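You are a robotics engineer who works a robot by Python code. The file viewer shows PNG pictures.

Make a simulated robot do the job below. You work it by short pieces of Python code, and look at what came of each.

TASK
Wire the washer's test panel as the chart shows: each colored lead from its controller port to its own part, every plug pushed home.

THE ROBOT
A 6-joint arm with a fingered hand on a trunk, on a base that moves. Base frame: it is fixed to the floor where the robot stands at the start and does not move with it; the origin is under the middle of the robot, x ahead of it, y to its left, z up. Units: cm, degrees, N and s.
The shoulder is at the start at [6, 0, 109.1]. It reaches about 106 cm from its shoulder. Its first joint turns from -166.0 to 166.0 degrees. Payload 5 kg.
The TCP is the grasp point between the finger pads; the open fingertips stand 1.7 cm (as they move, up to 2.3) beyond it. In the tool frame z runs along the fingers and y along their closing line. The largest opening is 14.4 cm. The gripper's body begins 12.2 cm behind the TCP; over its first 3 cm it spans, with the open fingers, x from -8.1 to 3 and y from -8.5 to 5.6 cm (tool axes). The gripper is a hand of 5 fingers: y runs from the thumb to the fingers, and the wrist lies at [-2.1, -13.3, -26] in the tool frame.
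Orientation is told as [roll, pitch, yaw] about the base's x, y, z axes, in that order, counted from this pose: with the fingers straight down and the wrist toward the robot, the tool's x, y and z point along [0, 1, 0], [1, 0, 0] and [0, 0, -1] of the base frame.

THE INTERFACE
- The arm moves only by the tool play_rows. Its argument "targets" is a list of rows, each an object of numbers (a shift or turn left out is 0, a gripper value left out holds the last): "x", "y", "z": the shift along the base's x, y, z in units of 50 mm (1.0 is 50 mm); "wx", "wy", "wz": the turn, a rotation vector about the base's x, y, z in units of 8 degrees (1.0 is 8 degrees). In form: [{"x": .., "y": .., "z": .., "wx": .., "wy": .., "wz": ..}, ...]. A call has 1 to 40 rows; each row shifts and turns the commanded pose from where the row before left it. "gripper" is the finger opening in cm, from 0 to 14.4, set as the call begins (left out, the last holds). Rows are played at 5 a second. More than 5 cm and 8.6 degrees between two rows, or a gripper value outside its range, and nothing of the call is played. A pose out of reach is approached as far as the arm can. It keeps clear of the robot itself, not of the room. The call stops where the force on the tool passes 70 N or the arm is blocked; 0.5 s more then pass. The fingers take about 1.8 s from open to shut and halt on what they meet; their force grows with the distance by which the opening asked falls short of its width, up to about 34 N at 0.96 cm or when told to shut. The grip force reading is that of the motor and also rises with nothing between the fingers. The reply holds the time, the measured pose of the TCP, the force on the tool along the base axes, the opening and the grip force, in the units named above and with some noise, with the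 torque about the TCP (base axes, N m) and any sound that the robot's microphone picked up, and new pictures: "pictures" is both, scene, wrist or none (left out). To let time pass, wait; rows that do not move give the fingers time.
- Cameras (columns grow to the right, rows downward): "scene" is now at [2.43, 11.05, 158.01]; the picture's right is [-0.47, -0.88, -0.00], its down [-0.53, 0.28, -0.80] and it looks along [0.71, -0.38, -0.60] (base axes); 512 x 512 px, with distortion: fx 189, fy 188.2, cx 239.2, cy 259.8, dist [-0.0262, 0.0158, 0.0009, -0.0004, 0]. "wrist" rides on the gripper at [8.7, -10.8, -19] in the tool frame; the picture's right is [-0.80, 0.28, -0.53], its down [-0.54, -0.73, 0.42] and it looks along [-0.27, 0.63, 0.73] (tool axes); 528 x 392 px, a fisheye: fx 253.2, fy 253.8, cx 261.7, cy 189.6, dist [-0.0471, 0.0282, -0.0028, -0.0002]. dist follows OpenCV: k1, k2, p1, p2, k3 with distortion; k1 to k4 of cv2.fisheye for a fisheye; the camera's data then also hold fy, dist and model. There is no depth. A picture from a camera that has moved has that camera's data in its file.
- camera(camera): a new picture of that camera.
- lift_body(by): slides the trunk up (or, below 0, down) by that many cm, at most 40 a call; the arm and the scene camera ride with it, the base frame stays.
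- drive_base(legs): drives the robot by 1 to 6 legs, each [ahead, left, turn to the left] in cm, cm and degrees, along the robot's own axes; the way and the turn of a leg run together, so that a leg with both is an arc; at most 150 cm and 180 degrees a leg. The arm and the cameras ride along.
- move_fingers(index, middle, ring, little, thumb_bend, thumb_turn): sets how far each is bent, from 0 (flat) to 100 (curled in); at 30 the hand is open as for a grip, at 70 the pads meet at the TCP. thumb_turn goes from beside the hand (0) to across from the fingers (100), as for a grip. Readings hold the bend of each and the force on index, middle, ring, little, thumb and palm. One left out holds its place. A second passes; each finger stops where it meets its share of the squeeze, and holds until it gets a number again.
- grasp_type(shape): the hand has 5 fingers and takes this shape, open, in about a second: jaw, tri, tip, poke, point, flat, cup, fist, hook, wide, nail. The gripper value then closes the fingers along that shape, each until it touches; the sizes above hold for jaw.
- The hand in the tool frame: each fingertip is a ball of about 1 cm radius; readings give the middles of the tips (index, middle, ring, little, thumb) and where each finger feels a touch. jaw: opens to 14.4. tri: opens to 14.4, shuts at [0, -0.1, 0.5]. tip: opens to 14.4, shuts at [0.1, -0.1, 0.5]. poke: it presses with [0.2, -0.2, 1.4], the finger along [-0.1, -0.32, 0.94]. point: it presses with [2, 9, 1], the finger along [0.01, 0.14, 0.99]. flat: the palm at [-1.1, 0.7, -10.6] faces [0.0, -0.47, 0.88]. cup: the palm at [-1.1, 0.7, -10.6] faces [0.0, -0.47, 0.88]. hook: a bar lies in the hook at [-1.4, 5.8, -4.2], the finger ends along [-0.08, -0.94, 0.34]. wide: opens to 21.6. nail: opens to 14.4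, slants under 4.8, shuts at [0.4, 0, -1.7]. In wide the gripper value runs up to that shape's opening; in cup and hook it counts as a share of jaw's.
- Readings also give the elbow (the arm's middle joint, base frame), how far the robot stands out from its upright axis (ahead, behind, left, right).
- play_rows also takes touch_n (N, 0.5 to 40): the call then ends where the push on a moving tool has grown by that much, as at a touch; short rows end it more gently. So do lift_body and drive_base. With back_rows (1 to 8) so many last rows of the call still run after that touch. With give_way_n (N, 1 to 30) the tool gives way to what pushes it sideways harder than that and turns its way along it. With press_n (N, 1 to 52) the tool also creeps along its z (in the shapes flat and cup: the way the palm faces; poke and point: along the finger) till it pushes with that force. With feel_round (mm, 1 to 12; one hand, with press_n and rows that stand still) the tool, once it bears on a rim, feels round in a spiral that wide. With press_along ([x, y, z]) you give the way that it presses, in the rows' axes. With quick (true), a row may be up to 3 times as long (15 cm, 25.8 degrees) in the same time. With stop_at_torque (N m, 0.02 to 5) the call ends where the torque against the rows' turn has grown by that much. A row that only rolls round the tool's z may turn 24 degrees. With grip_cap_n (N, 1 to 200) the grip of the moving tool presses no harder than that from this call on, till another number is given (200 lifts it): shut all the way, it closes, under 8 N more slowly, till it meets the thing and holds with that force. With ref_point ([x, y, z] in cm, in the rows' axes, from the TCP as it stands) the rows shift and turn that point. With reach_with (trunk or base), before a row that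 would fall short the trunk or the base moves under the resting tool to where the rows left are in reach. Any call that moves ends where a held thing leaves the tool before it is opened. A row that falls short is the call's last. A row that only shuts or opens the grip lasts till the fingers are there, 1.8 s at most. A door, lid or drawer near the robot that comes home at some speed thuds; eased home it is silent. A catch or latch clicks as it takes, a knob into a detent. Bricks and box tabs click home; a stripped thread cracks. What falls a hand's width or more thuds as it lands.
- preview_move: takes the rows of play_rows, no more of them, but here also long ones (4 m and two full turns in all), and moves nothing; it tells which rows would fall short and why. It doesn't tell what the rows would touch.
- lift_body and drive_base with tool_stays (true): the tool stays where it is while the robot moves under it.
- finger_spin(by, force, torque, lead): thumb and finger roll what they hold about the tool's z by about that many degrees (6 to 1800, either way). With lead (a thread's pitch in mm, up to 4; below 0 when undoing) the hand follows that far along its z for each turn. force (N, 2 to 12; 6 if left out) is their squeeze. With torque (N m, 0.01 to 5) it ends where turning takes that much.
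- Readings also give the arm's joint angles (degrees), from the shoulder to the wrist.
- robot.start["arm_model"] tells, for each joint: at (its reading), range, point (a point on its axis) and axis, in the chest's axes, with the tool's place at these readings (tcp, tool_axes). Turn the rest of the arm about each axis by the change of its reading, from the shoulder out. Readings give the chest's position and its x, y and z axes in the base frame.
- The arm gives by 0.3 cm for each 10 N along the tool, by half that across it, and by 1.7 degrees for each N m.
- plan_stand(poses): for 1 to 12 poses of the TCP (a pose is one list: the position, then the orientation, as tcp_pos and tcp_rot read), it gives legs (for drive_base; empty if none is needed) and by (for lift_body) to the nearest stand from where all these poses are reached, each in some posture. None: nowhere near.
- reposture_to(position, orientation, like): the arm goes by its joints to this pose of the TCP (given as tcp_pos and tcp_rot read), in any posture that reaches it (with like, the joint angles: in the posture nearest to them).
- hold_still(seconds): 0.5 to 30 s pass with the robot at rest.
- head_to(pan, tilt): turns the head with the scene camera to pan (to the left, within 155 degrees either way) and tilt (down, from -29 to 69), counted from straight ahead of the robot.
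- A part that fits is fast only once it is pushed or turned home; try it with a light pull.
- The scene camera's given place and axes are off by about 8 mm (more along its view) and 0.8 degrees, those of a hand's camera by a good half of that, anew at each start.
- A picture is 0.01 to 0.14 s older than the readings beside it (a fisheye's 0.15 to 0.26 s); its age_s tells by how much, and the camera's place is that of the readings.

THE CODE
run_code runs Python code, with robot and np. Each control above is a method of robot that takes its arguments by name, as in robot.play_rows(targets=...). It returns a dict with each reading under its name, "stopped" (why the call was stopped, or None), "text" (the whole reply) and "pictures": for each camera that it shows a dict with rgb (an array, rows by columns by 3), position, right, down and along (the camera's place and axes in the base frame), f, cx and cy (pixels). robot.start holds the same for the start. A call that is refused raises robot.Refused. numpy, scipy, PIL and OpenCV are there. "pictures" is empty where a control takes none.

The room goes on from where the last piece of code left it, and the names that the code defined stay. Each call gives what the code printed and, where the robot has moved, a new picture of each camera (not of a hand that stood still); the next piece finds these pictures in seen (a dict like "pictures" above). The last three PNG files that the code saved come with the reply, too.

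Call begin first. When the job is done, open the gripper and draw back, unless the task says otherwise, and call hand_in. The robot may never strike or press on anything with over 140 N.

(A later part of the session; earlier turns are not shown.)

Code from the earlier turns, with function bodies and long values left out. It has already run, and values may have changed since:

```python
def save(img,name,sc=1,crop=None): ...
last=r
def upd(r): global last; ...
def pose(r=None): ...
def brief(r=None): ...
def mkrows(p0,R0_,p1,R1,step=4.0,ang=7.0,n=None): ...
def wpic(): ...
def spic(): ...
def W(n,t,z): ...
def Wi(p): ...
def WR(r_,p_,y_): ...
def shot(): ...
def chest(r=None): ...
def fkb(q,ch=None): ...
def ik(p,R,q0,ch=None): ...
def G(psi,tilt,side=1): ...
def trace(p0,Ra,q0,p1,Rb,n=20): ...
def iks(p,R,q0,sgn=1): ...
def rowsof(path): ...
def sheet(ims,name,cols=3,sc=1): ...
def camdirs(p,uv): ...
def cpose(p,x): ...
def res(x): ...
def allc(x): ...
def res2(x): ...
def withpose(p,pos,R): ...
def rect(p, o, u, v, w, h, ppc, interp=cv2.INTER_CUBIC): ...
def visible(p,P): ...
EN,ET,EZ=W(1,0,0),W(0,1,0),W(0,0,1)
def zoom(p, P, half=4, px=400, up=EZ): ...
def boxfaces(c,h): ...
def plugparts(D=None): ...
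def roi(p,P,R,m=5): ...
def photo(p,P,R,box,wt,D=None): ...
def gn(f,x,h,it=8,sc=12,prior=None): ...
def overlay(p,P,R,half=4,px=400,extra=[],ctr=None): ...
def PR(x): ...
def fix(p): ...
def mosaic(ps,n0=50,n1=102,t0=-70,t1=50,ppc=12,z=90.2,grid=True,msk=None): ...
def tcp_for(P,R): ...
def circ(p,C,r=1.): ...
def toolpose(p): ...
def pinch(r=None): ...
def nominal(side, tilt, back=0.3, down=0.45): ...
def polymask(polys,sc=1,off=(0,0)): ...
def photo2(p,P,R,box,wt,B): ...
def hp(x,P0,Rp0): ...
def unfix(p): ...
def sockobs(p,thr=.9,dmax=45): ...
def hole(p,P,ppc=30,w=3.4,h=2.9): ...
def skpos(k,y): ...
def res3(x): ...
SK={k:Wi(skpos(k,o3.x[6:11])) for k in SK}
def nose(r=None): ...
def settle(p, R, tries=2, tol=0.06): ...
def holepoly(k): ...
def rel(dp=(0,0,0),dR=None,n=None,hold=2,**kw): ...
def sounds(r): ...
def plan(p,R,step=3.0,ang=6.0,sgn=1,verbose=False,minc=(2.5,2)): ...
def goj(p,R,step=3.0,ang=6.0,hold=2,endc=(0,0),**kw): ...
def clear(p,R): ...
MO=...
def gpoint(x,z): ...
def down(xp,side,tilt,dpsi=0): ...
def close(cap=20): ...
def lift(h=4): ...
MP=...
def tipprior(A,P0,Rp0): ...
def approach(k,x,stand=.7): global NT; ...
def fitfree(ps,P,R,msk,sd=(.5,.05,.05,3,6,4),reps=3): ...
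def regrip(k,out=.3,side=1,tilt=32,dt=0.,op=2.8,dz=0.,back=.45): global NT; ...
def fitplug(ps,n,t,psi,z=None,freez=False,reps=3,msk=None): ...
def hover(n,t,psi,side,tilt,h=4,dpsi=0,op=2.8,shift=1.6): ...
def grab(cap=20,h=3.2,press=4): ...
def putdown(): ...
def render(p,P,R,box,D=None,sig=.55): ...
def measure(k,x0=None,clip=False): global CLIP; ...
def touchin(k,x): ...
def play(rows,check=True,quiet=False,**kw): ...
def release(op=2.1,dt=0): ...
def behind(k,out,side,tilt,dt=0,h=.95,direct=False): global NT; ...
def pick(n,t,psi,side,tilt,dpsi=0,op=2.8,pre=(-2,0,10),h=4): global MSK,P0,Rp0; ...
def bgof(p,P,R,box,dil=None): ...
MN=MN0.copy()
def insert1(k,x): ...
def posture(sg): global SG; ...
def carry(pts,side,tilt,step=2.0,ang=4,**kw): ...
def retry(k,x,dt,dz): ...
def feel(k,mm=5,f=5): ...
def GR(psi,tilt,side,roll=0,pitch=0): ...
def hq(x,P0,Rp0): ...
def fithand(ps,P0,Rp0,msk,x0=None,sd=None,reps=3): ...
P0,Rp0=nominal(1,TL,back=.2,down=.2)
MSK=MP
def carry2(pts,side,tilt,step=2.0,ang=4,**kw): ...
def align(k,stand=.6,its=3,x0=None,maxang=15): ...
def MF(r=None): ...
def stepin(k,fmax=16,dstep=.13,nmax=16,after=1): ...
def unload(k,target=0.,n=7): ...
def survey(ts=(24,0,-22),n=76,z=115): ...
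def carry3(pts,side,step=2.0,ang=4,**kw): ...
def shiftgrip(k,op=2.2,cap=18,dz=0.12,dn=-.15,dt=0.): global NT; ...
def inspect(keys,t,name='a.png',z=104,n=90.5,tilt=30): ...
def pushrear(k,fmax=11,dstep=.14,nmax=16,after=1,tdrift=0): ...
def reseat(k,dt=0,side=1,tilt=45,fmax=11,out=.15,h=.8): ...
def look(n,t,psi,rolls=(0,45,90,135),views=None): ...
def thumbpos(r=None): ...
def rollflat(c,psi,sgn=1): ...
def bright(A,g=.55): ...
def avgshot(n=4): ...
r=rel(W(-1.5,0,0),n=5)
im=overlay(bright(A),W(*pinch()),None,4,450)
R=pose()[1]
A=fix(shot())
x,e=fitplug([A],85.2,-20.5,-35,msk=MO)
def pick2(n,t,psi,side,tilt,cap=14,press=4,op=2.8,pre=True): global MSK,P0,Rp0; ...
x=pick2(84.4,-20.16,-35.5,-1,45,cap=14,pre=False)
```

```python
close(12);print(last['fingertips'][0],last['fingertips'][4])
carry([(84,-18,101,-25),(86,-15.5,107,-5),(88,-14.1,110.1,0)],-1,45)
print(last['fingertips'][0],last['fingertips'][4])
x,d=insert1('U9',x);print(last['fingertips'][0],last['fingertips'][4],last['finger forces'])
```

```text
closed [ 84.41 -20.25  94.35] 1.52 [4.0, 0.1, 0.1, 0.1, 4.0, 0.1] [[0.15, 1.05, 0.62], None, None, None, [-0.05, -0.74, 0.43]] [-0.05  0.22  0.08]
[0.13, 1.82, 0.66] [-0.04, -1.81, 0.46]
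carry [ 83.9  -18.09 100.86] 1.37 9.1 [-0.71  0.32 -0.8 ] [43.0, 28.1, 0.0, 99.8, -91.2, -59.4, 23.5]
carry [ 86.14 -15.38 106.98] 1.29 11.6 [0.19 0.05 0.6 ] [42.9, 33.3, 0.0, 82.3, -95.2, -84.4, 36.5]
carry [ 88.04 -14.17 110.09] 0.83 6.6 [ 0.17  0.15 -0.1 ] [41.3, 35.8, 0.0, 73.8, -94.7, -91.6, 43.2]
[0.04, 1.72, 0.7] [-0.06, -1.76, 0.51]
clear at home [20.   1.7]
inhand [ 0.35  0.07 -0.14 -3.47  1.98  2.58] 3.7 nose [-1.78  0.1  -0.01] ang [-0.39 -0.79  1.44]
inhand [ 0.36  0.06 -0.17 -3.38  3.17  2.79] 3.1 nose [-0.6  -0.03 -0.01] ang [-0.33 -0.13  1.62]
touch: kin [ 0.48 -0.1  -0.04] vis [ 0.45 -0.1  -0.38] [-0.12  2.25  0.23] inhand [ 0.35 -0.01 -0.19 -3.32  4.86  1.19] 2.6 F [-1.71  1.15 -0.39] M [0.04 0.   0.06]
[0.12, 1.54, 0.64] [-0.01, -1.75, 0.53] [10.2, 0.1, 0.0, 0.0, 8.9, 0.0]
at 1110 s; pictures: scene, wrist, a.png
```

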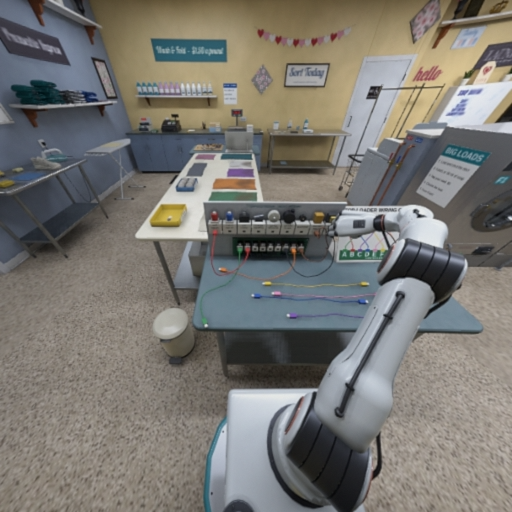

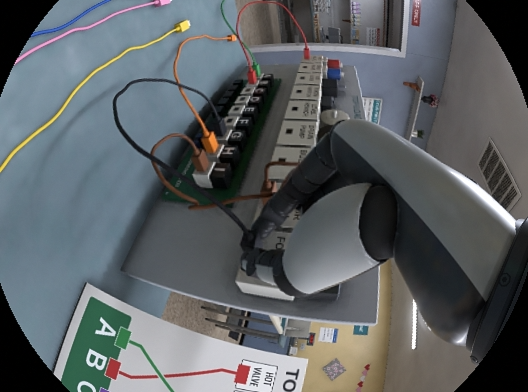

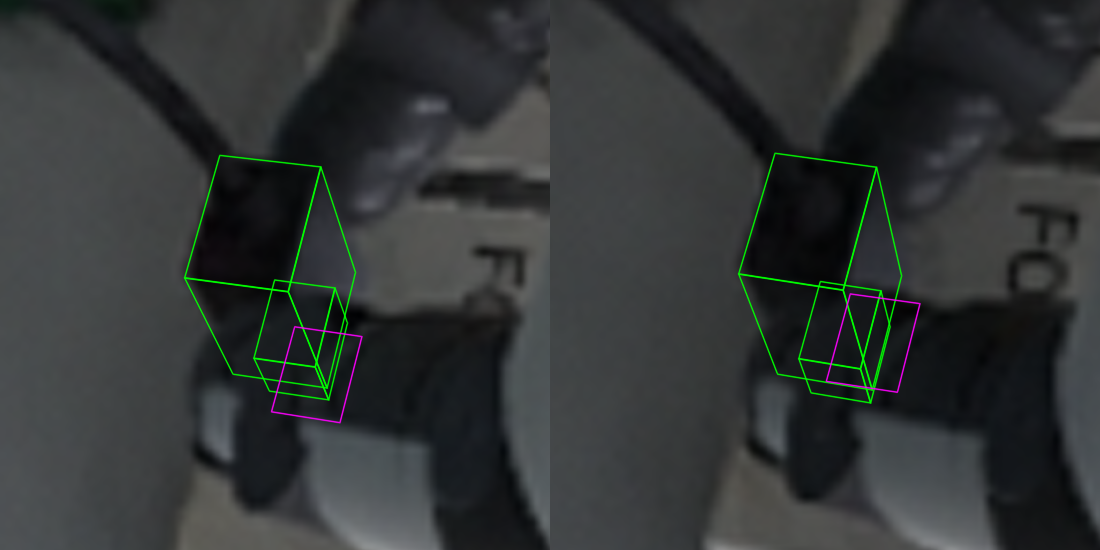

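```python
sn=stepin('U9',4.5,dstep=.1,nmax=4)
print(pinch()-SK['U9'],nose()-SK['U9'],MF())
A=avgshot(2)
sheet([overlay(bright(A),W(*SK['U9'])-EN*1.4,None,4,650,extra=[holepoly('U9')])],'a.png',1)
```

```text
0.52:(-3,1,0|-0.2) 0.73:(-4,0,0|-0.2) 0.73:(-4,-0,0|-0.2) 0.79:(-5,-0,1|-0.2)
snap False tips [0.17, 1.66, 0.73] [-0.01, -1.75, 0.53] M [-0.02  0.06 -0.02] w 0.76 14.0
[-2.39 -0.25  0.57] [ 0.79 -0.08 -0.16] [-4.75 -0.21  0.98]
at 1115 s; pictures: scene, wrist, a.png
```

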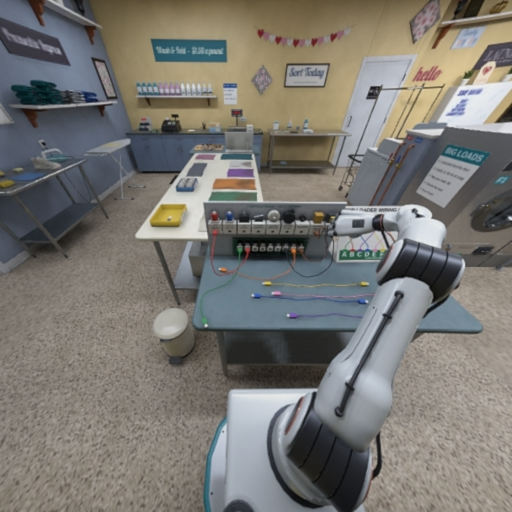

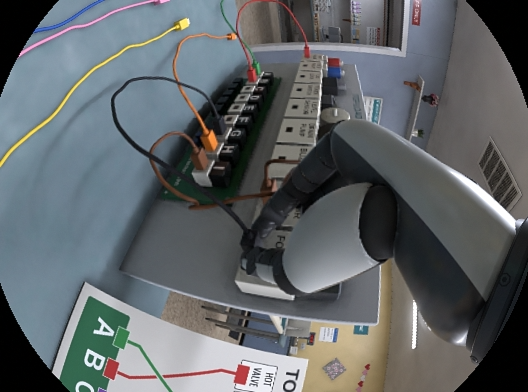

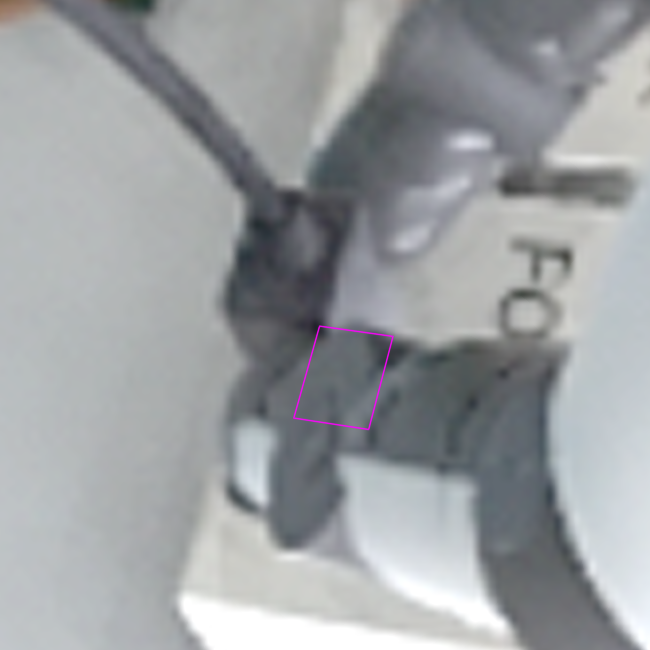

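```python
sn=stepin('U9',6.5,dstep=.08,nmax=3)
unload('U9',-1.0)
A=shiftgrip('U9',op=2.4,cap=16,dz=.1,dn=.2)
A2=fix(shot())
sheet([overlay(bright(a),W(*SK['U9'])-EN*1.4,None,4,550,extra=[holepoly('U9')]) for a in (A,A2)],'a.png',2)
```

```text
0.82:(-6,-0,0|-0.2) 0.84:(-6,0,1|-0.2) 0.92:(-7,1,0|-0.2)
snap False tips [0.17, 1.66, 0.73] [-0.01, -1.75, 0.53] M [-0.03  0.06  0.05] w 0.77 14.9
unload [0.86 0.12 0.12] [-1.95  0.1  -0.22] []
open 2.41 [0.0, 0.1, 0.1, 0.0, 0.0, 0.0] [-0.22 -0.1  -0.19]
lowered [-1.89 -0.12  0.01] 2.41 [0.1, 0.0, 0.0, 0.0, 0.1, 0.1] [ 0.17 -0.05 -0.36]
closed [-1.89 -0.14 -0.01] 1.1 [17.6, 0.0, 0.0, 0.1, 15.9, 0.1] [0.14, 1.6, 0.59] [-0.01, -1.69, 0.38] [-0.44  0.43  0.39]
at 1124 s; pictures: scene, wrist, a.png
```

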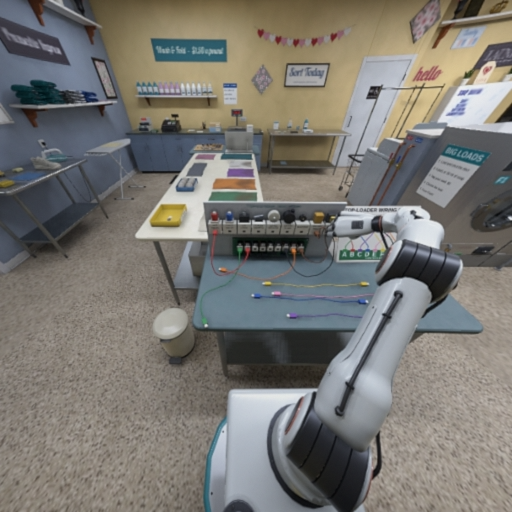

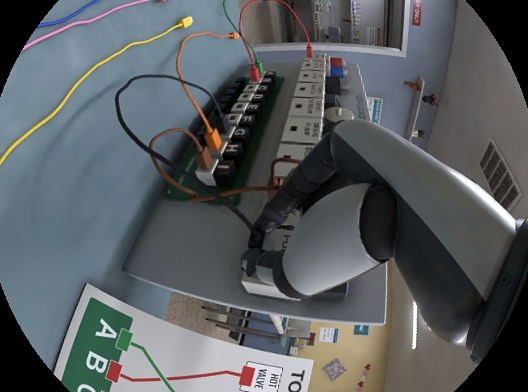

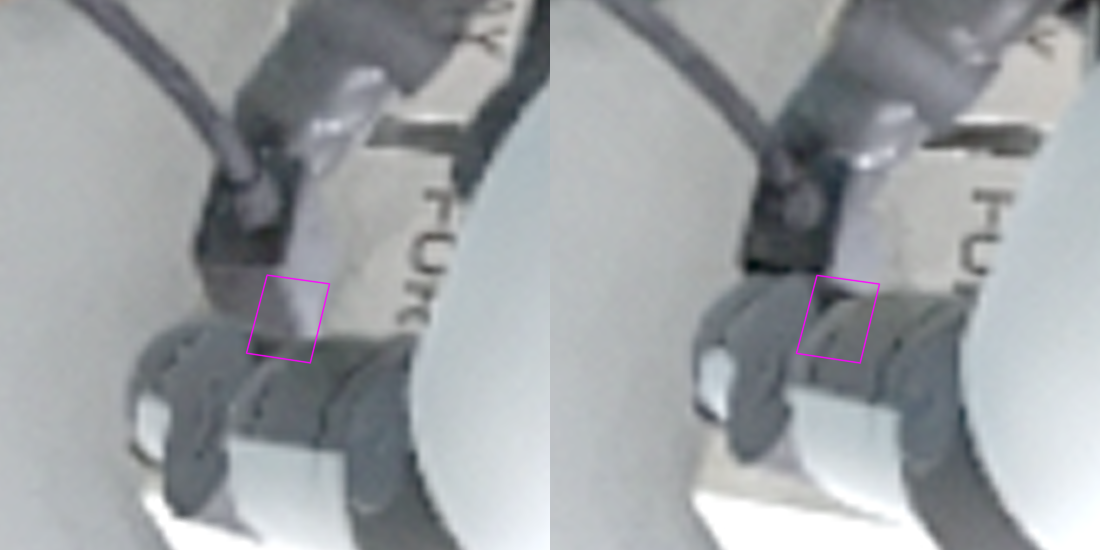

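```python
sn=stepin('U9',15,dstep=.12)
```

```text
['heard: snap']
1.12:(-3,1,0|-0.2) 0.88:(-6,1,0|-0.2) 1.01:(-7,0,-0|-0.0) 1.03:(-8,1,0|-0.0) 1.14:(-10,-0,-0|-0.0) 1.14:(-10,1,0|-0.0) 1.20:(-12,1,0|-0.0) 1.40:(-10,0,0|-0.0)heard: snap 1.46:(-10,0,-0|-0.1)
snap True tips [0.08, 1.43, 0.59] [-0.01, -1.74, 0.42] M [-0.01  0.01  0.04] w 1.1 18.7
at 1131 s; pictures: scene, wrist
```

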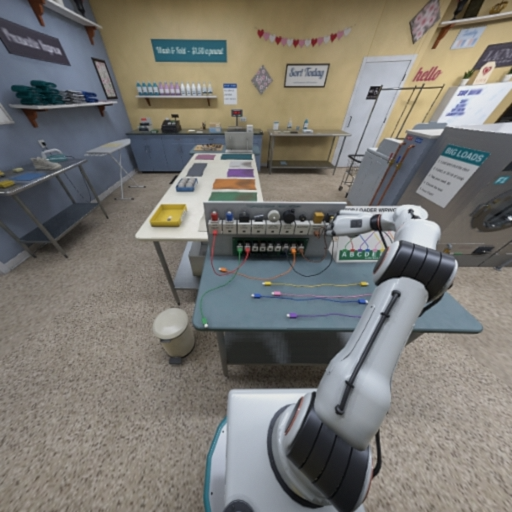

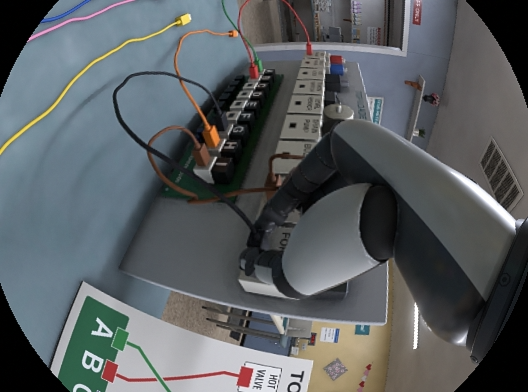

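```python
unload('U9',2.0);release(2.4)
A=fix(shot());im=overlay(bright(A,.7),W(*SK['U9'])-EN*1.4,None,4,450)
R=G(0,45,-1);goj(tcp_for(W(84,-12,116),R),R,quiet=True,gripper=2.8)
posture(1)
A1=inspect(['U8','U9'],-9,name='b.png',z=115,n=90)
save(im,'a.png')
```

```text
unload [ 1.48  0.16 -0.06] [ 1.43 -0.09 -0.11] []
open 2.48 [0.0, 0.0, 0.0, 0.0, 0.0, 0.1] [ 0.79 -0.09 -0.27]
released [ 91.79 -14.22 114.39] 2.48 [-0.28  0.13  0.06]
t 1147.3 pos [66.35, -15.42, 115.99] rot [-0.1, -0.1, -15.7] F [0.2, 0.0, 0.4] M [0.0, 0.0, -0.01] w 2.79 gf 0.0 ff [0.0, 0.0, 0.0, 0.1, 0.1, 0.0] q [23.0, -15.3, 0.0, 120.8, 7.5, 47.9, -45.8]
at 1156 s; pictures: scene, wrist, b.png, a.png
```

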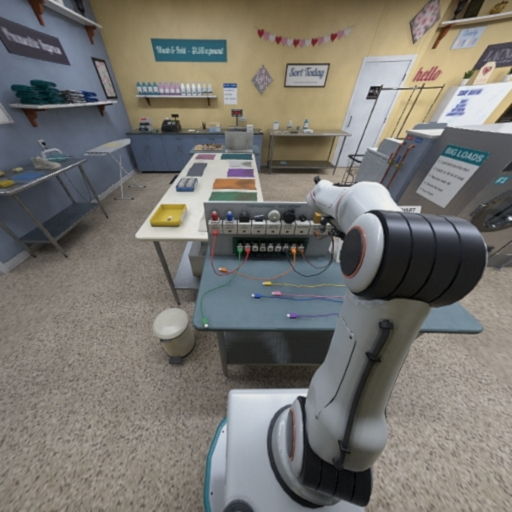

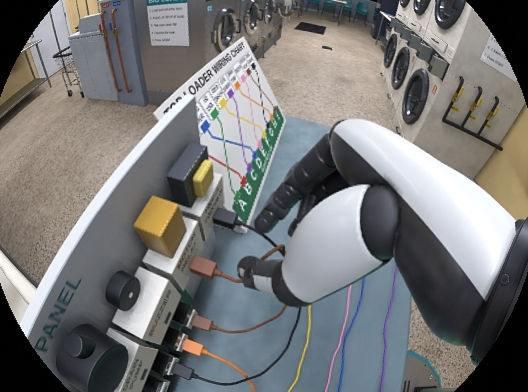

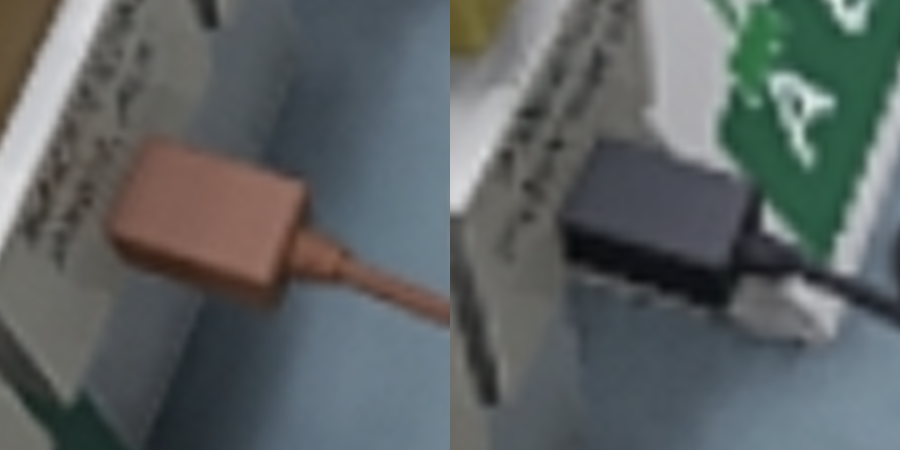

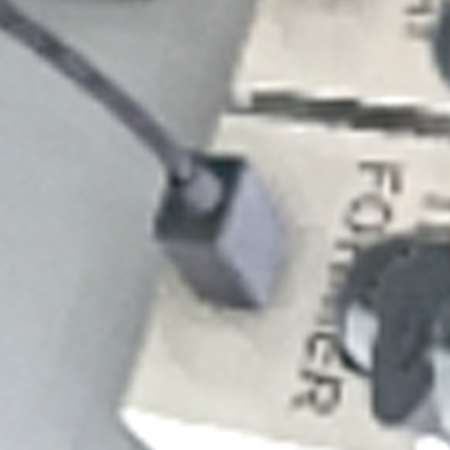

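```python
goj(W(80,-10,118),G(0,25,1),quiet=True)
ps_s=survey((-22,0,22))
save(mosaic(ps_s,z=90.4,t0=-55,t1=50,ppc=12),'m.png')
save(spic()['rgb'],'s.png',5,crop=(185,190,425,340))
```

```text
at 1168 s; pictures: scene, wrist, m.png, s.png
```

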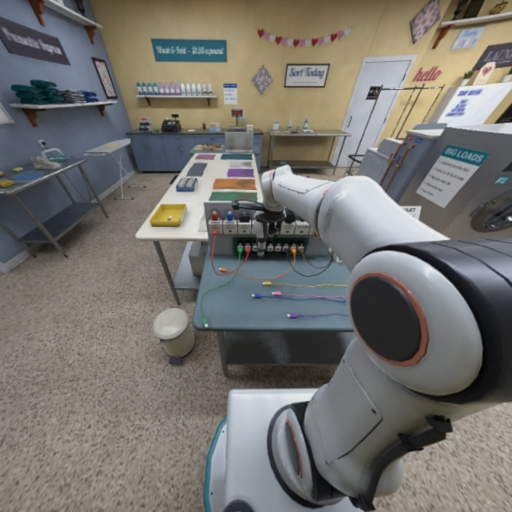

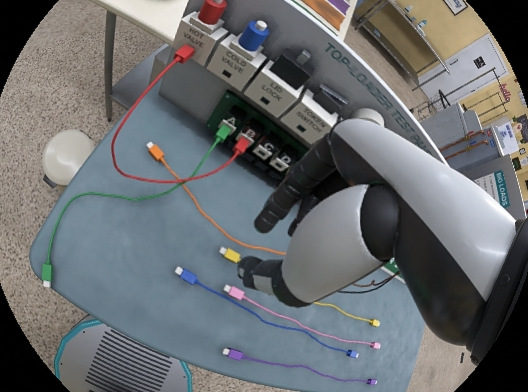

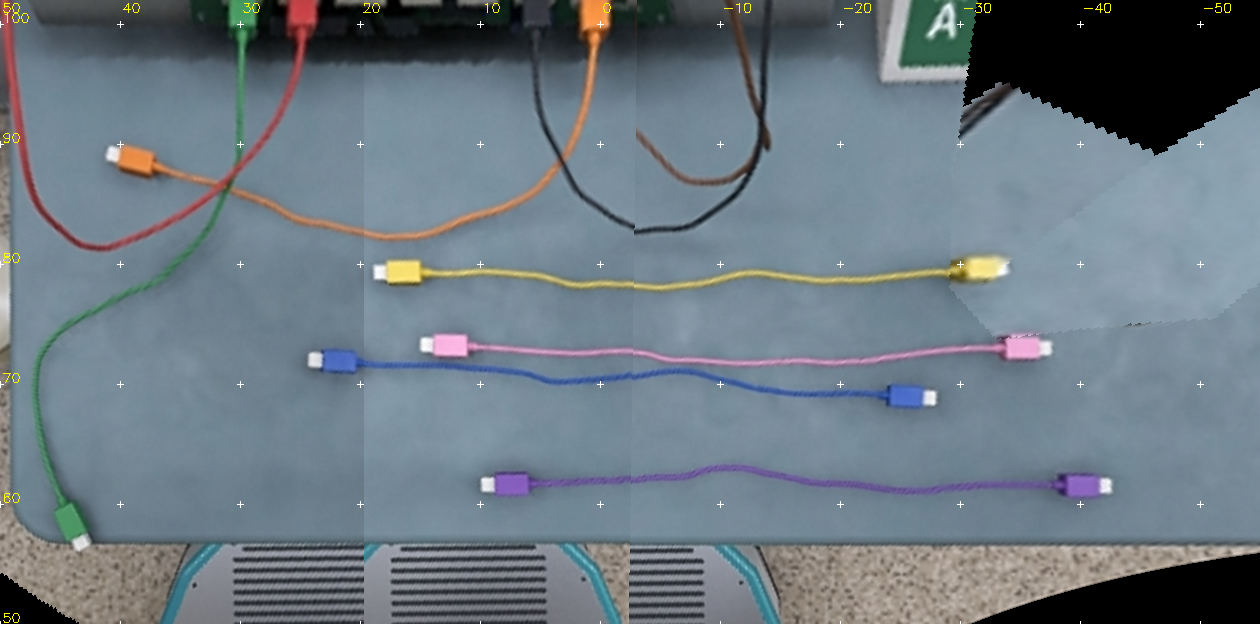

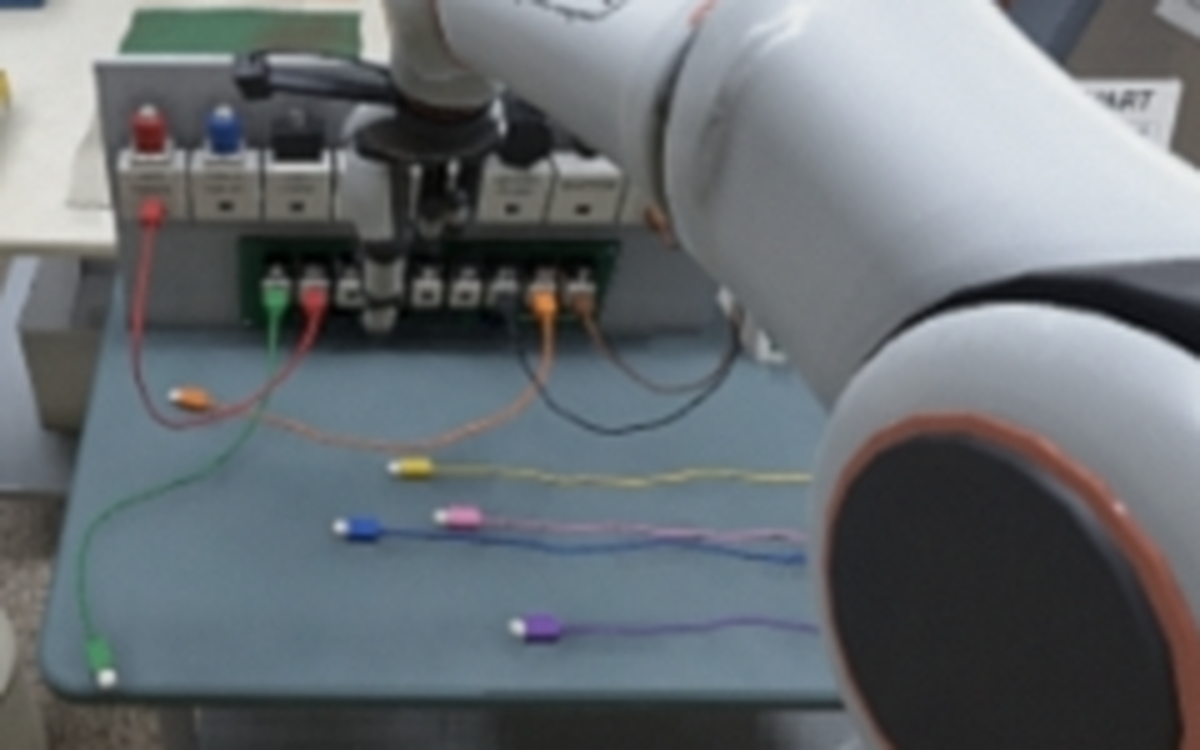

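```python
x=pick2(79.3,16.3,90,1,42,cap=18,op=2.3)
for (n,t,z,psi,tl) in [(79.3,17,99,90,36),(80,15,103,55,26),(84,11,104,15,30),(89,9.87,99.5,0,42)]:
    R=G(psi,tl,1);p=tcp_for(W(n,t,z),R);q=iks(p,R,last['joint angles'],1);print(n,t,z,psi,None if q is None else q.round(),np.round(clear(p,R),1))
```

```text
plug [79.09 16.05 90.62 90.93] 3.3 q [23.1, 25.0, 0.0, 118.8, 70.7, 54.0, -91.0]
down [79.28 15.64 91.55] want [79.09 15.75 91.2 ] F [-0.32 -0.24  0.96] [0.01, 0.02, -0.02] [0.1, 0.0, 0.0, 0.1, 0.5, 0.0] [0.01, 2.07, 0.49] [0.04, -2.31, 0.43]
closed [79.13 15.62 91.39] 1.26 [16.8, 0.1, 0.0, 0.1, 20.2, 0.0] [[0.16, 0.96, 0.59], None, None, None, [0.03, -1.1, 0.7]] [-0.72 -0.48  4.22]
lifted [79.31 15.58 94.36] 1.21 [8.3, 0.0, 0.0, 0.0, 8.3, 0.0] [[0.1, 0.95, 0.59], None, None, None, [0.15, -0.87, 0.49]] [0.08, 1.59, 0.53] [0.19, -1.75, 0.41] None
inhand [ 0.38 -0.02 -0.28  0.14  1.91  0.53] 5.8
79.3 17 99 90 [ 19.  19.   0. 118.  66.  47. -80.] [ 9.  11.5]
80 15 103 55 [  5.   2.   0. 128.  -7.   7.  44.] [13.  12.5]
84 11 104 15 [ -6.   9.   0. 119. -77.  42. 132.] [14.  12.1]
89 9.87 99.5 0 [-10.  23.   0. 114. -95.  51. 166.] [9.5 7.7]
at 1183 s; pictures: scene, wrist, a.png
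```

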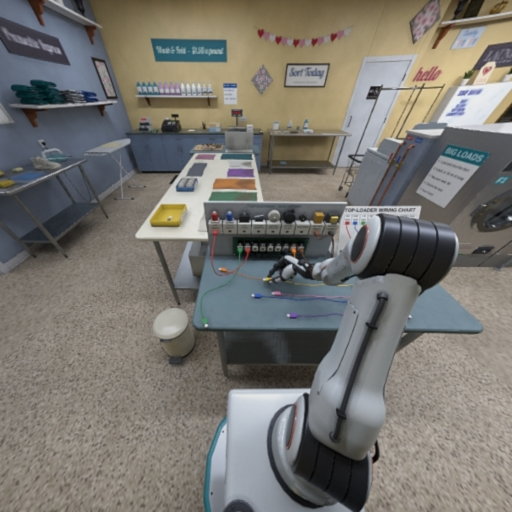

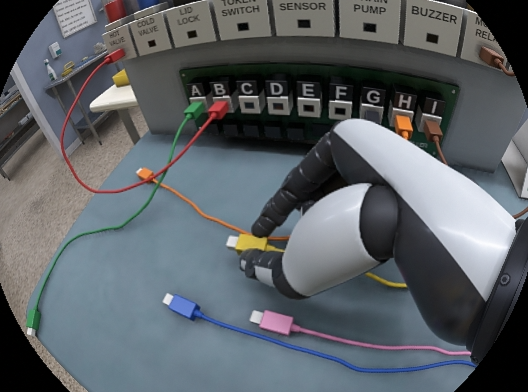

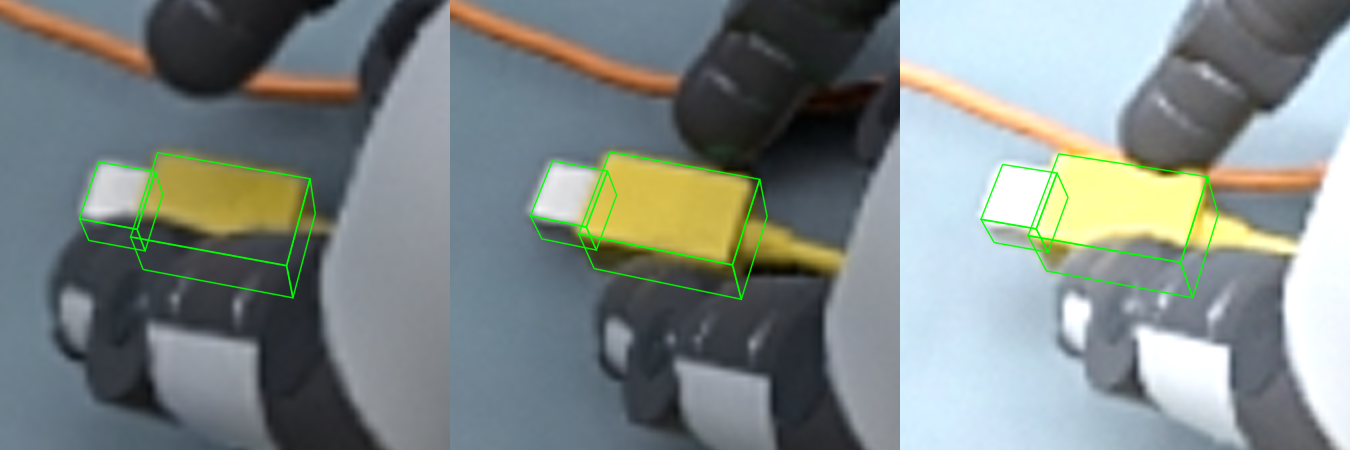

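```python
carry3([(79,17,101,90,34),(79,15,106,55,20),(84,11,104.5,10,28),(89,9.87,99.5,0,42)],1)
x,d=insert1('F',x);print(last['fingertips'][0],last['fingertips'][4],last['finger forces'])
```

```text
carry [ 78.92  17.06 101.14] 1.22 16.7 [-0.77 -0.21  0.  ] [18.3, 15.0, 0.0, 118.2, 61.6, 45.4, -74.9]
carry [ 78.97  15.07 106.06] 1.29 16.4 [0.87 0.24 0.  ] [2.0, -1.1, 0.0, 124.4, -25.4, 19.4, 52.8]
carry [ 83.96  11.03 104.5 ] 1.2 8.4 [-0.13  0.48  0.3 ] [-8.5, 11.1, 0.0, 115.5, -74.2, 50.8, 128.5]
carry [88.96  9.95 99.45] 1.15 8.2 [-0.87 -0.24 -0.4 ] [-9.6, 22.8, 0.0, 114.0, -94.8, 51.1, 165.4]
clear at home [9.1 2. ]
inhand [ 0.44 -0.02 -0.18 -1.13  0.86 -0.69] 5.9 nose [-1.36 -0.   -0.08] ang [-1.02 -0.3   0.11]
inhand [ 0.42  0.01 -0.12 -0.99  1.07 -0.77] 6.6 nose [-0.56  0.11  0.13] ang [-0.8  -0.2   0.02]
inhand [ 0.42  0.01 -0.19 -2.16  2.28  0.19] 5.9 nose [-0.72 -0.01 -0.06] ang [-2.14  0.18  0.89]
touch: kin [ 0.24  0.03 -0.07] vis [ 0.2 -0.1 -0.1] [-2.17  1.48  0.33] inhand [ 0.42 -0.02 -0.24 -2.2   2.63 -0.39] 5.8 F [-1.24  0.19 -0.21] M [-0.    0.04  0.  ]
[0.1, 1.62, 0.55] [0.12, -1.74, 0.41] [7.6, 0.0, 0.1, 0.1, 8.1, 0.0]
at 1200 s; pictures: scene, wrist, a.png
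```

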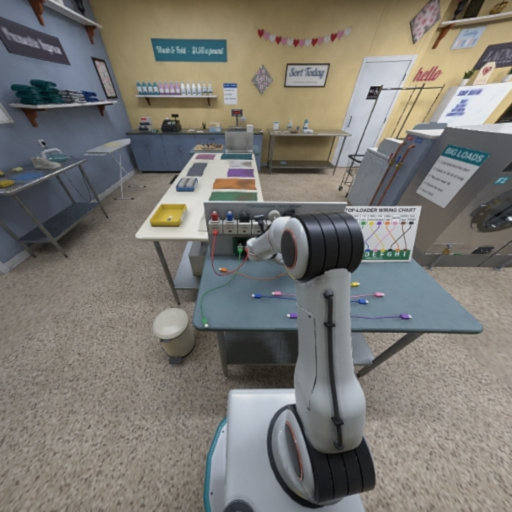

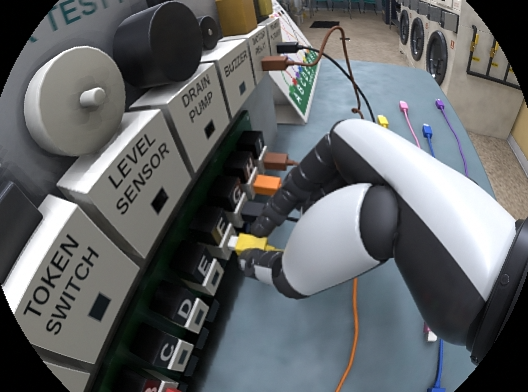

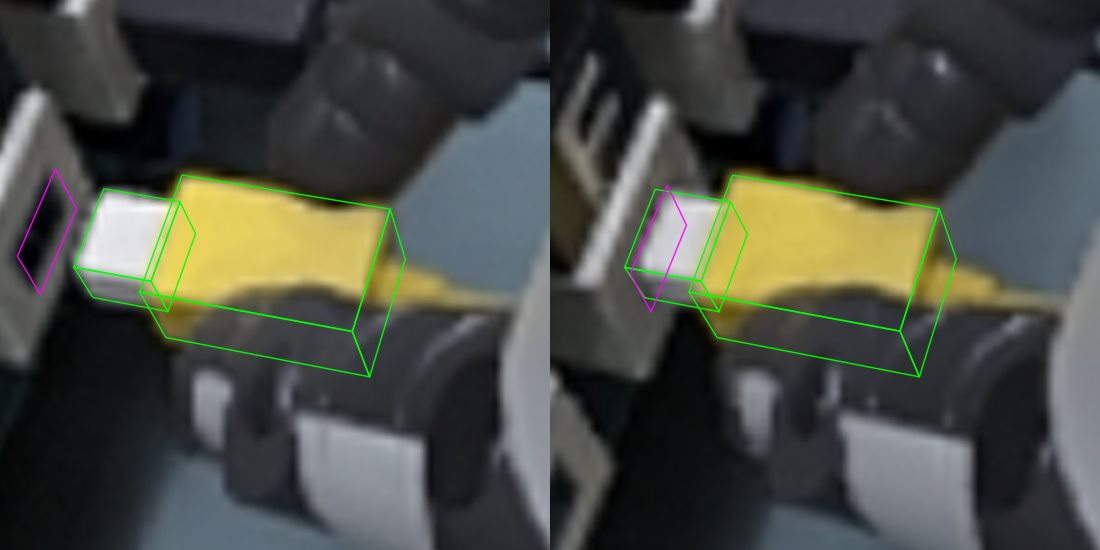

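```python
sn=stepin('F',6.5,dstep=.12,nmax=9)
A,x,e,P,Rp,d,ang=measure('F',x,True);print(x,e,d,ang)
save(overlay(A,P,Rp,3.5,550,extra=[holepoly('F')]),'a.png')
```

```text
0.30:(-2,0,-0|0.0) 0.46:(-3,0,0|-0.1) 0.52:(-4,-1,0|-0.1) 0.57:(-5,-0,1|-0.1) 0.71:(-6,0,1|-0.1) 0.79:(-7,1,0|-0.1)
snap False tips [0.2, 1.64, 0.52] [0.11, -1.68, 0.4] M [0.03 0.07 0.07] w 1.23 16.8
[ 0.24  0.03 -0.12 -2.28  5.83  0.85] 5.739529649535437 [ 0.57 -0.07  0.01] [-2.26  4.86  1.58]
at 1205 s; pictures: scene, wrist, a.png
```

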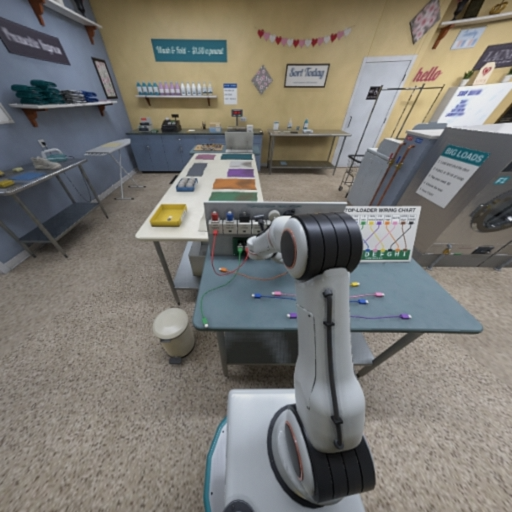

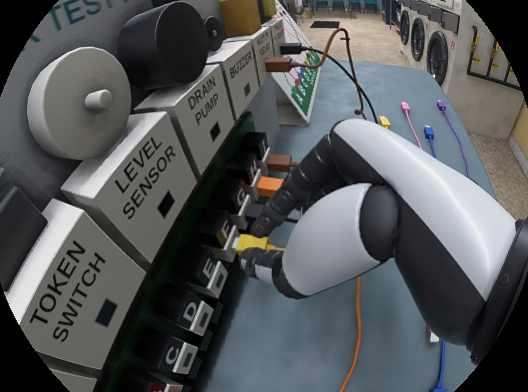

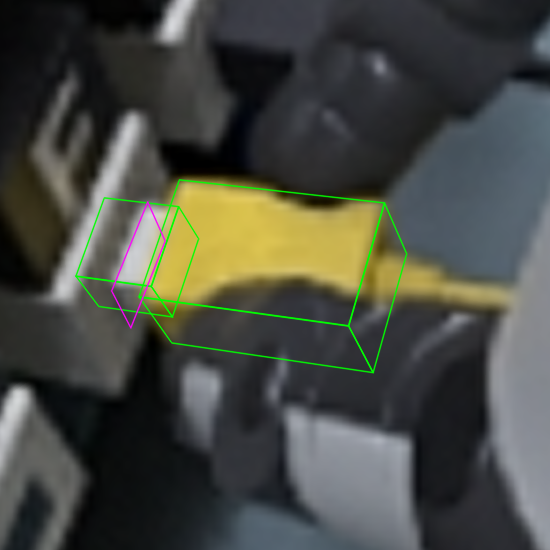

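```python
unload('F',-1.0);release(2.0,dt=.15)
im=reseat('F',dt=0,fmax=14,out=.55)
A=inspect(['F','G','H'],8,name='b.png')
save(im,'a.png')
```

```text
unload [0.69 0.02 0.1 ] [-1.87  0.4   0.12] []
open 2.06 [0.6, 0.1, 0.0, 0.1, 0.0, 0.1] [-0.22  0.71  0.41]
released [ 90.94  10.09 104.18] 2.0 [-0.38  0.43  0.12]
behind [-4.81 -0.02  0.79] [0.1, 0.1, 0.0, 0.0, 0.1, 0.0] [-0.4   0.01  0.05] [0.33, 0.46, 0.52] [0.03, -1.19, 0.52]
0.11,-0.06,-0.04:(-0,-0,1|-0.4) 0.40,-0.01,-0.11:(-1,0,0|-0.4) 0.37,0.17,-0.04:(-1,-0,1|-0.2) 0.58,0.09,-0.02:(-2,0,1|-0.2) 0.64,0.04,0.10:(-4,0,1|-0.4) 0.68,0.04,0.14:(-7,-0,1|-0.4) 0.69,0.02,-0.06:(-9,-0,2|-0.4) 0.76,-0.18,-0.06:(-10,-0,2|-0.4) 0.81,-0.16,-0.07:(-12,-2,2|-0.5) 0.78,-0.15,-0.03:(-14,-2,3|-0.5)
snap False tips [0.3, 0.12, 0.4] [-0.19, -1.17, 0.48] [[0.33, 0.02, 1.03], None, None, None, None]
at 1235 s; pictures: scene, wrist, b.png, a.png
```

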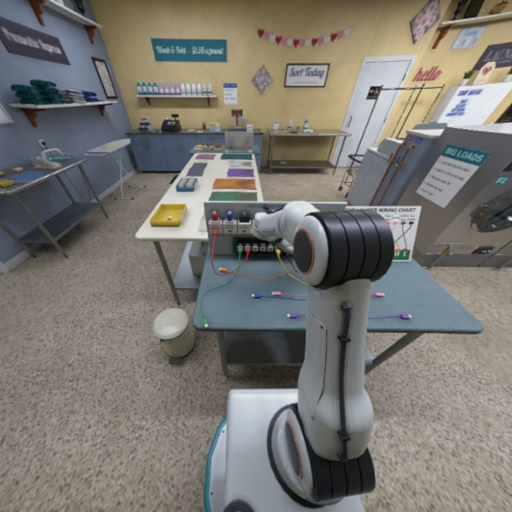

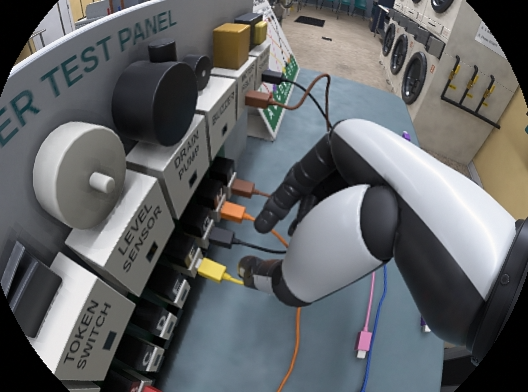

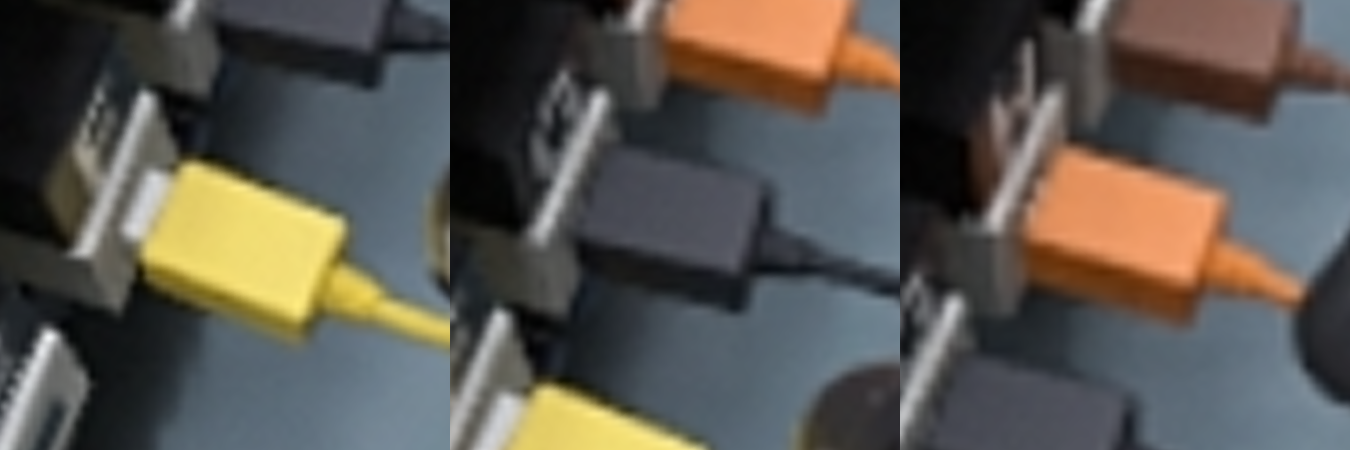

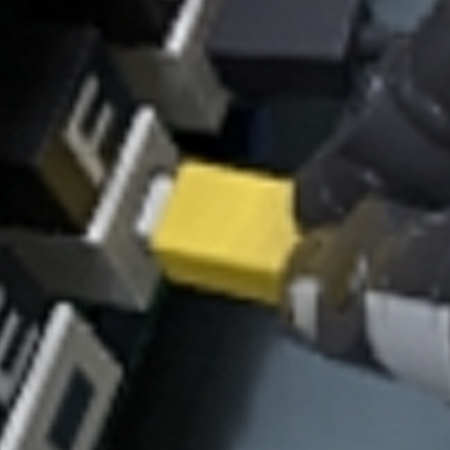

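```python
def pushrear2(k,fmax=16,dstep=.13,nmax=20,after=1,zr=0.0):
    snap=False;log=[];na=0;F=np.zeros(3)
    for i in range(nmax):
        lat=np.clip((F[1:]-[0,-zr*F[0]])*.05,-.1,.1) if F[0]<-4 else np.zeros(2)
        r=rel(W(dstep,*lat),n=1,hold=2);F=MF(r);sn=sounds(r)
        snap=snap or any('snap' in a or 'click' in a for a in sn);na+=snap
        dx=r['fingertips'][4][0]-r['fingertips'][0][0];d=nose()-SK[k]
        log.append('%.2f,%.2f,%.2f:(%.0f,%.1f,%.1f|%.1f)%s'%(*d,*F,dx,''.join(sn)))
        if -F[0]>fmax or r['stopped'] or na>after or (snap and -F[0]>10) or abs(dx)>.9 or d[0]>1.8 or F[2]>7 or d[2]>.55: break
    print(' '.join(log));print('snap',snap,'tips',r['fingertips'][0],r['fingertips'][4],r.get('touch'));return snap
def reseat2(k,dt=0,side=1,tilt=45,fmax=16,out=.15,h=.8,zr=0.):
    behind(k,out,side,tilt,dt=dt,h=h)
    sn=pushrear2(k,fmax,zr=zr)
    A=fix(shot());im=overlay(A,W(*SK[k])-EN*1.4,None,4,450)
    rel(W(-1.0,0,.3),hold=0);rel(W(-1,0,3),gripper=2.8);return im
im=reseat2('F',dt=0,fmax=17,out=.45,h=.7)
A=inspect(['F','G'],8,name='b.png')
save(im,'a.png')
```

```text
behind [-4.74 -0.08  0.82] [0.0, 0.0, 0.1, 0.0, 0.1, 0.1] [ 0.08  0.01 -0.19] [0.33, 0.48, 0.55] [0.02, -1.07, 0.41]
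0.17,0.05,0.00:(-1,0.2,0.9|-0.3) 0.33,0.01,0.00:(-2,0.1,1.0|-0.4) 0.50,-0.08,-0.04:(-2,0.5,1.9|-0.4) 0.65,-0.15,-0.09:(-2,-0.0,0.8|-0.6) 0.66,-0.11,-0.06:(-3,-0.7,0.7|-0.6) 0.71,-0.05,-0.06:(-7,-1.3,3.0|-0.6) 0.78,-0.12,0.10:(-8,-0.4,2.1|-0.6) 0.80,-0.14,0.11:(-10,-0.7,1.8|-0.6) 1.01,-0.19,0.44:(-8,-1.3,4.2|-0.6) 1.22,-0.17,0.43:(-8,-1.3,3.4|-0.8) 1.21,-0.22,0.42:(-10,0.7,3.0|-0.8) 1.32,-0.17,0.66:(-11,0.9,2.5|-0.8)
snap False tips [0.36, 0.34, 0.52] [-0.45, -0.91, 0.42] [None, None, None, None, [-0.35, -0.79, 1.16]]
at 1258 s; pictures: scene, wrist, b.png, a.png
```

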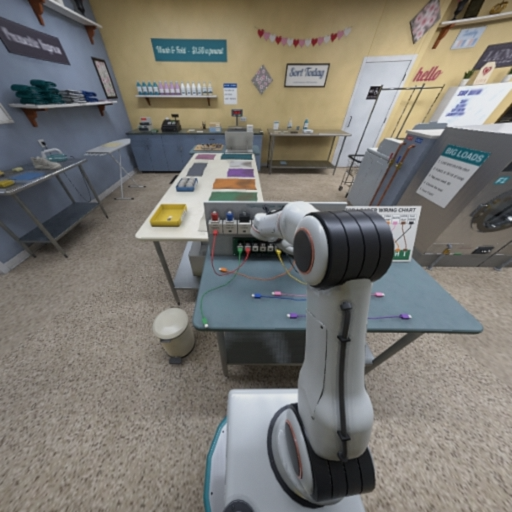

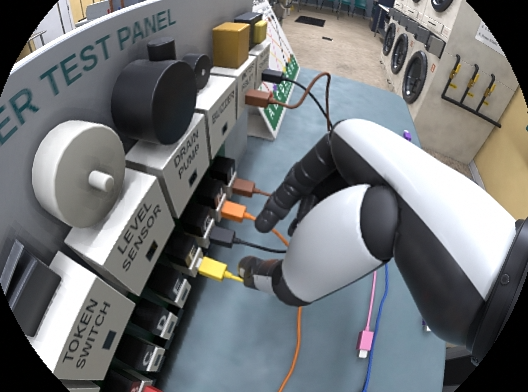

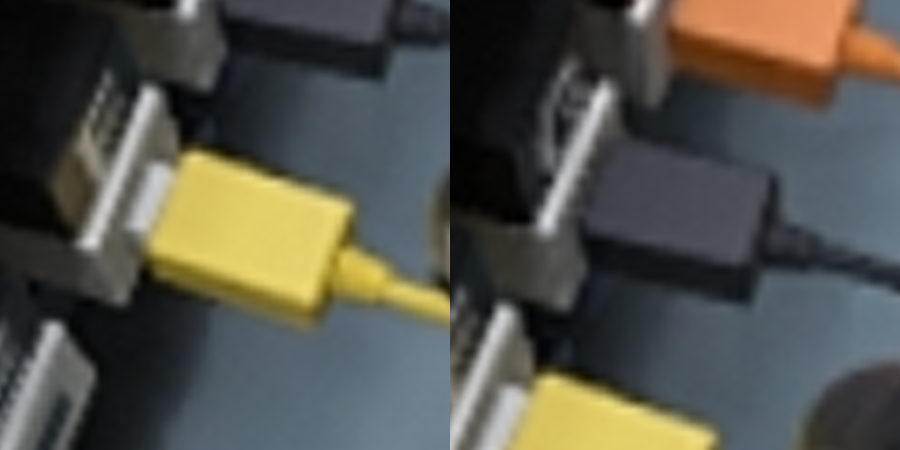

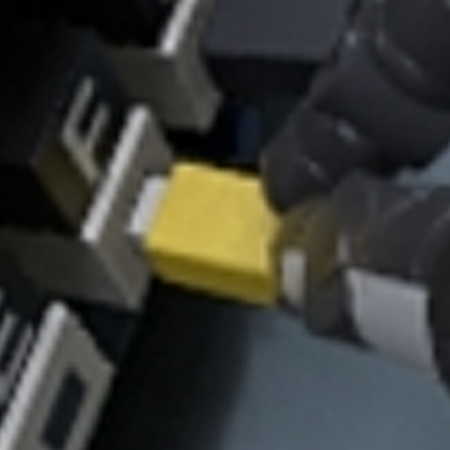

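```python
regrip('F',out=.45,tilt=48,dt=.2,op=2.1,dz=.12,back=.6)
A=fix(shot());im=overlay(A,W(*SK['F'])-EN*1.4,None,4,450)
r=upd(robot.play_rows(targets=mkrows(np.zeros(3),np.eye(3),W(0,-.15,0),np.eye(3),n=2)+[{}]*4,gripper=0,grip_cap_n=16));print('closed',pinch()-SK['F'],r['width'],r['finger forces'],r['fingertips'][0],r['fingertips'][4],MF(),r.get('touch'))
A=fix(shot());sheet([im,overlay(A,W(*SK['F'])-EN*1.4,None,4,450)],'a.png',2)
```

```text
around [0.05 0.06 0.17] [4.0, 0.0, 0.1, 0.0, 0.1, 0.0] [-1.16  0.82  2.5 ]
closed [-2.28  0.15  0.28] 1.8 [16.0, 0.1, 0.0, 0.0, 13.4, 0.1] [0.06, 1.72, 0.42] [0.04, -1.59, 0.44] [-2.13  1.36  0.4 ] [[0.06, 1.37, 0.34], None, None, None, [-0.01, -0.83, 0.38]]
at 1266 s; pictures: scene, wrist, a.png
```

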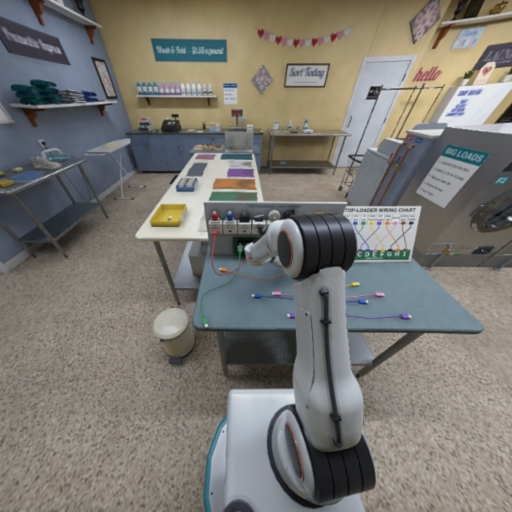

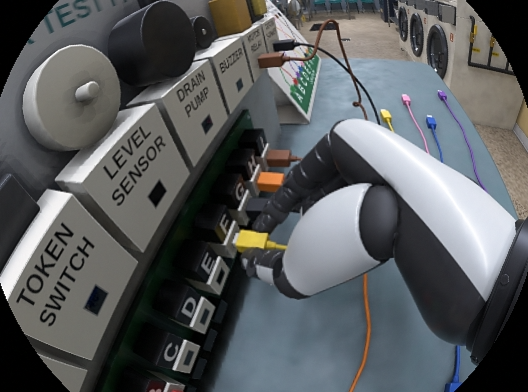

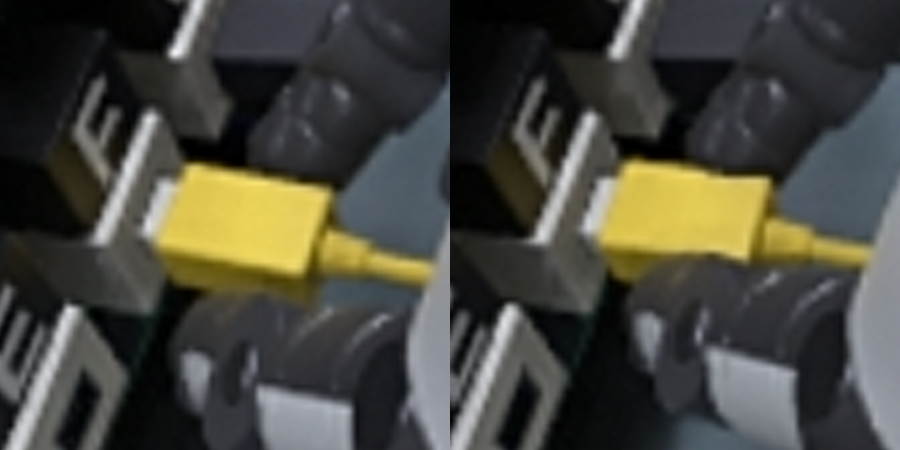

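```python
sn=stepin('F',17,dstep=.12)
A=fix(shot());save(overlay(A,W(*SK['F'])-EN*1.4,None,4,550),'a.png')
```

```text
['heard: snap']
0.92:(-3,1,0|-0.0) 0.95:(-5,0,0|-0.0) 0.97:(-8,1,1|-0.0) 0.99:(-10,1,1|-0.1) 0.87:(-12,1,1|-0.1) 0.89:(-12,0,1|-0.1) 1.20:(-10,1,1|-0.1) 1.38:(-10,0,0|-0.1)heard: snap 1.40:(-11,0,1|-0.1)
snap True tips [0.16, 1.81, 0.45] [0.02, -1.68, 0.32] M [-0.01  0.09 -0.11] w 1.82 17.2
at 1273 s; pictures: scene, wrist, a.png
```

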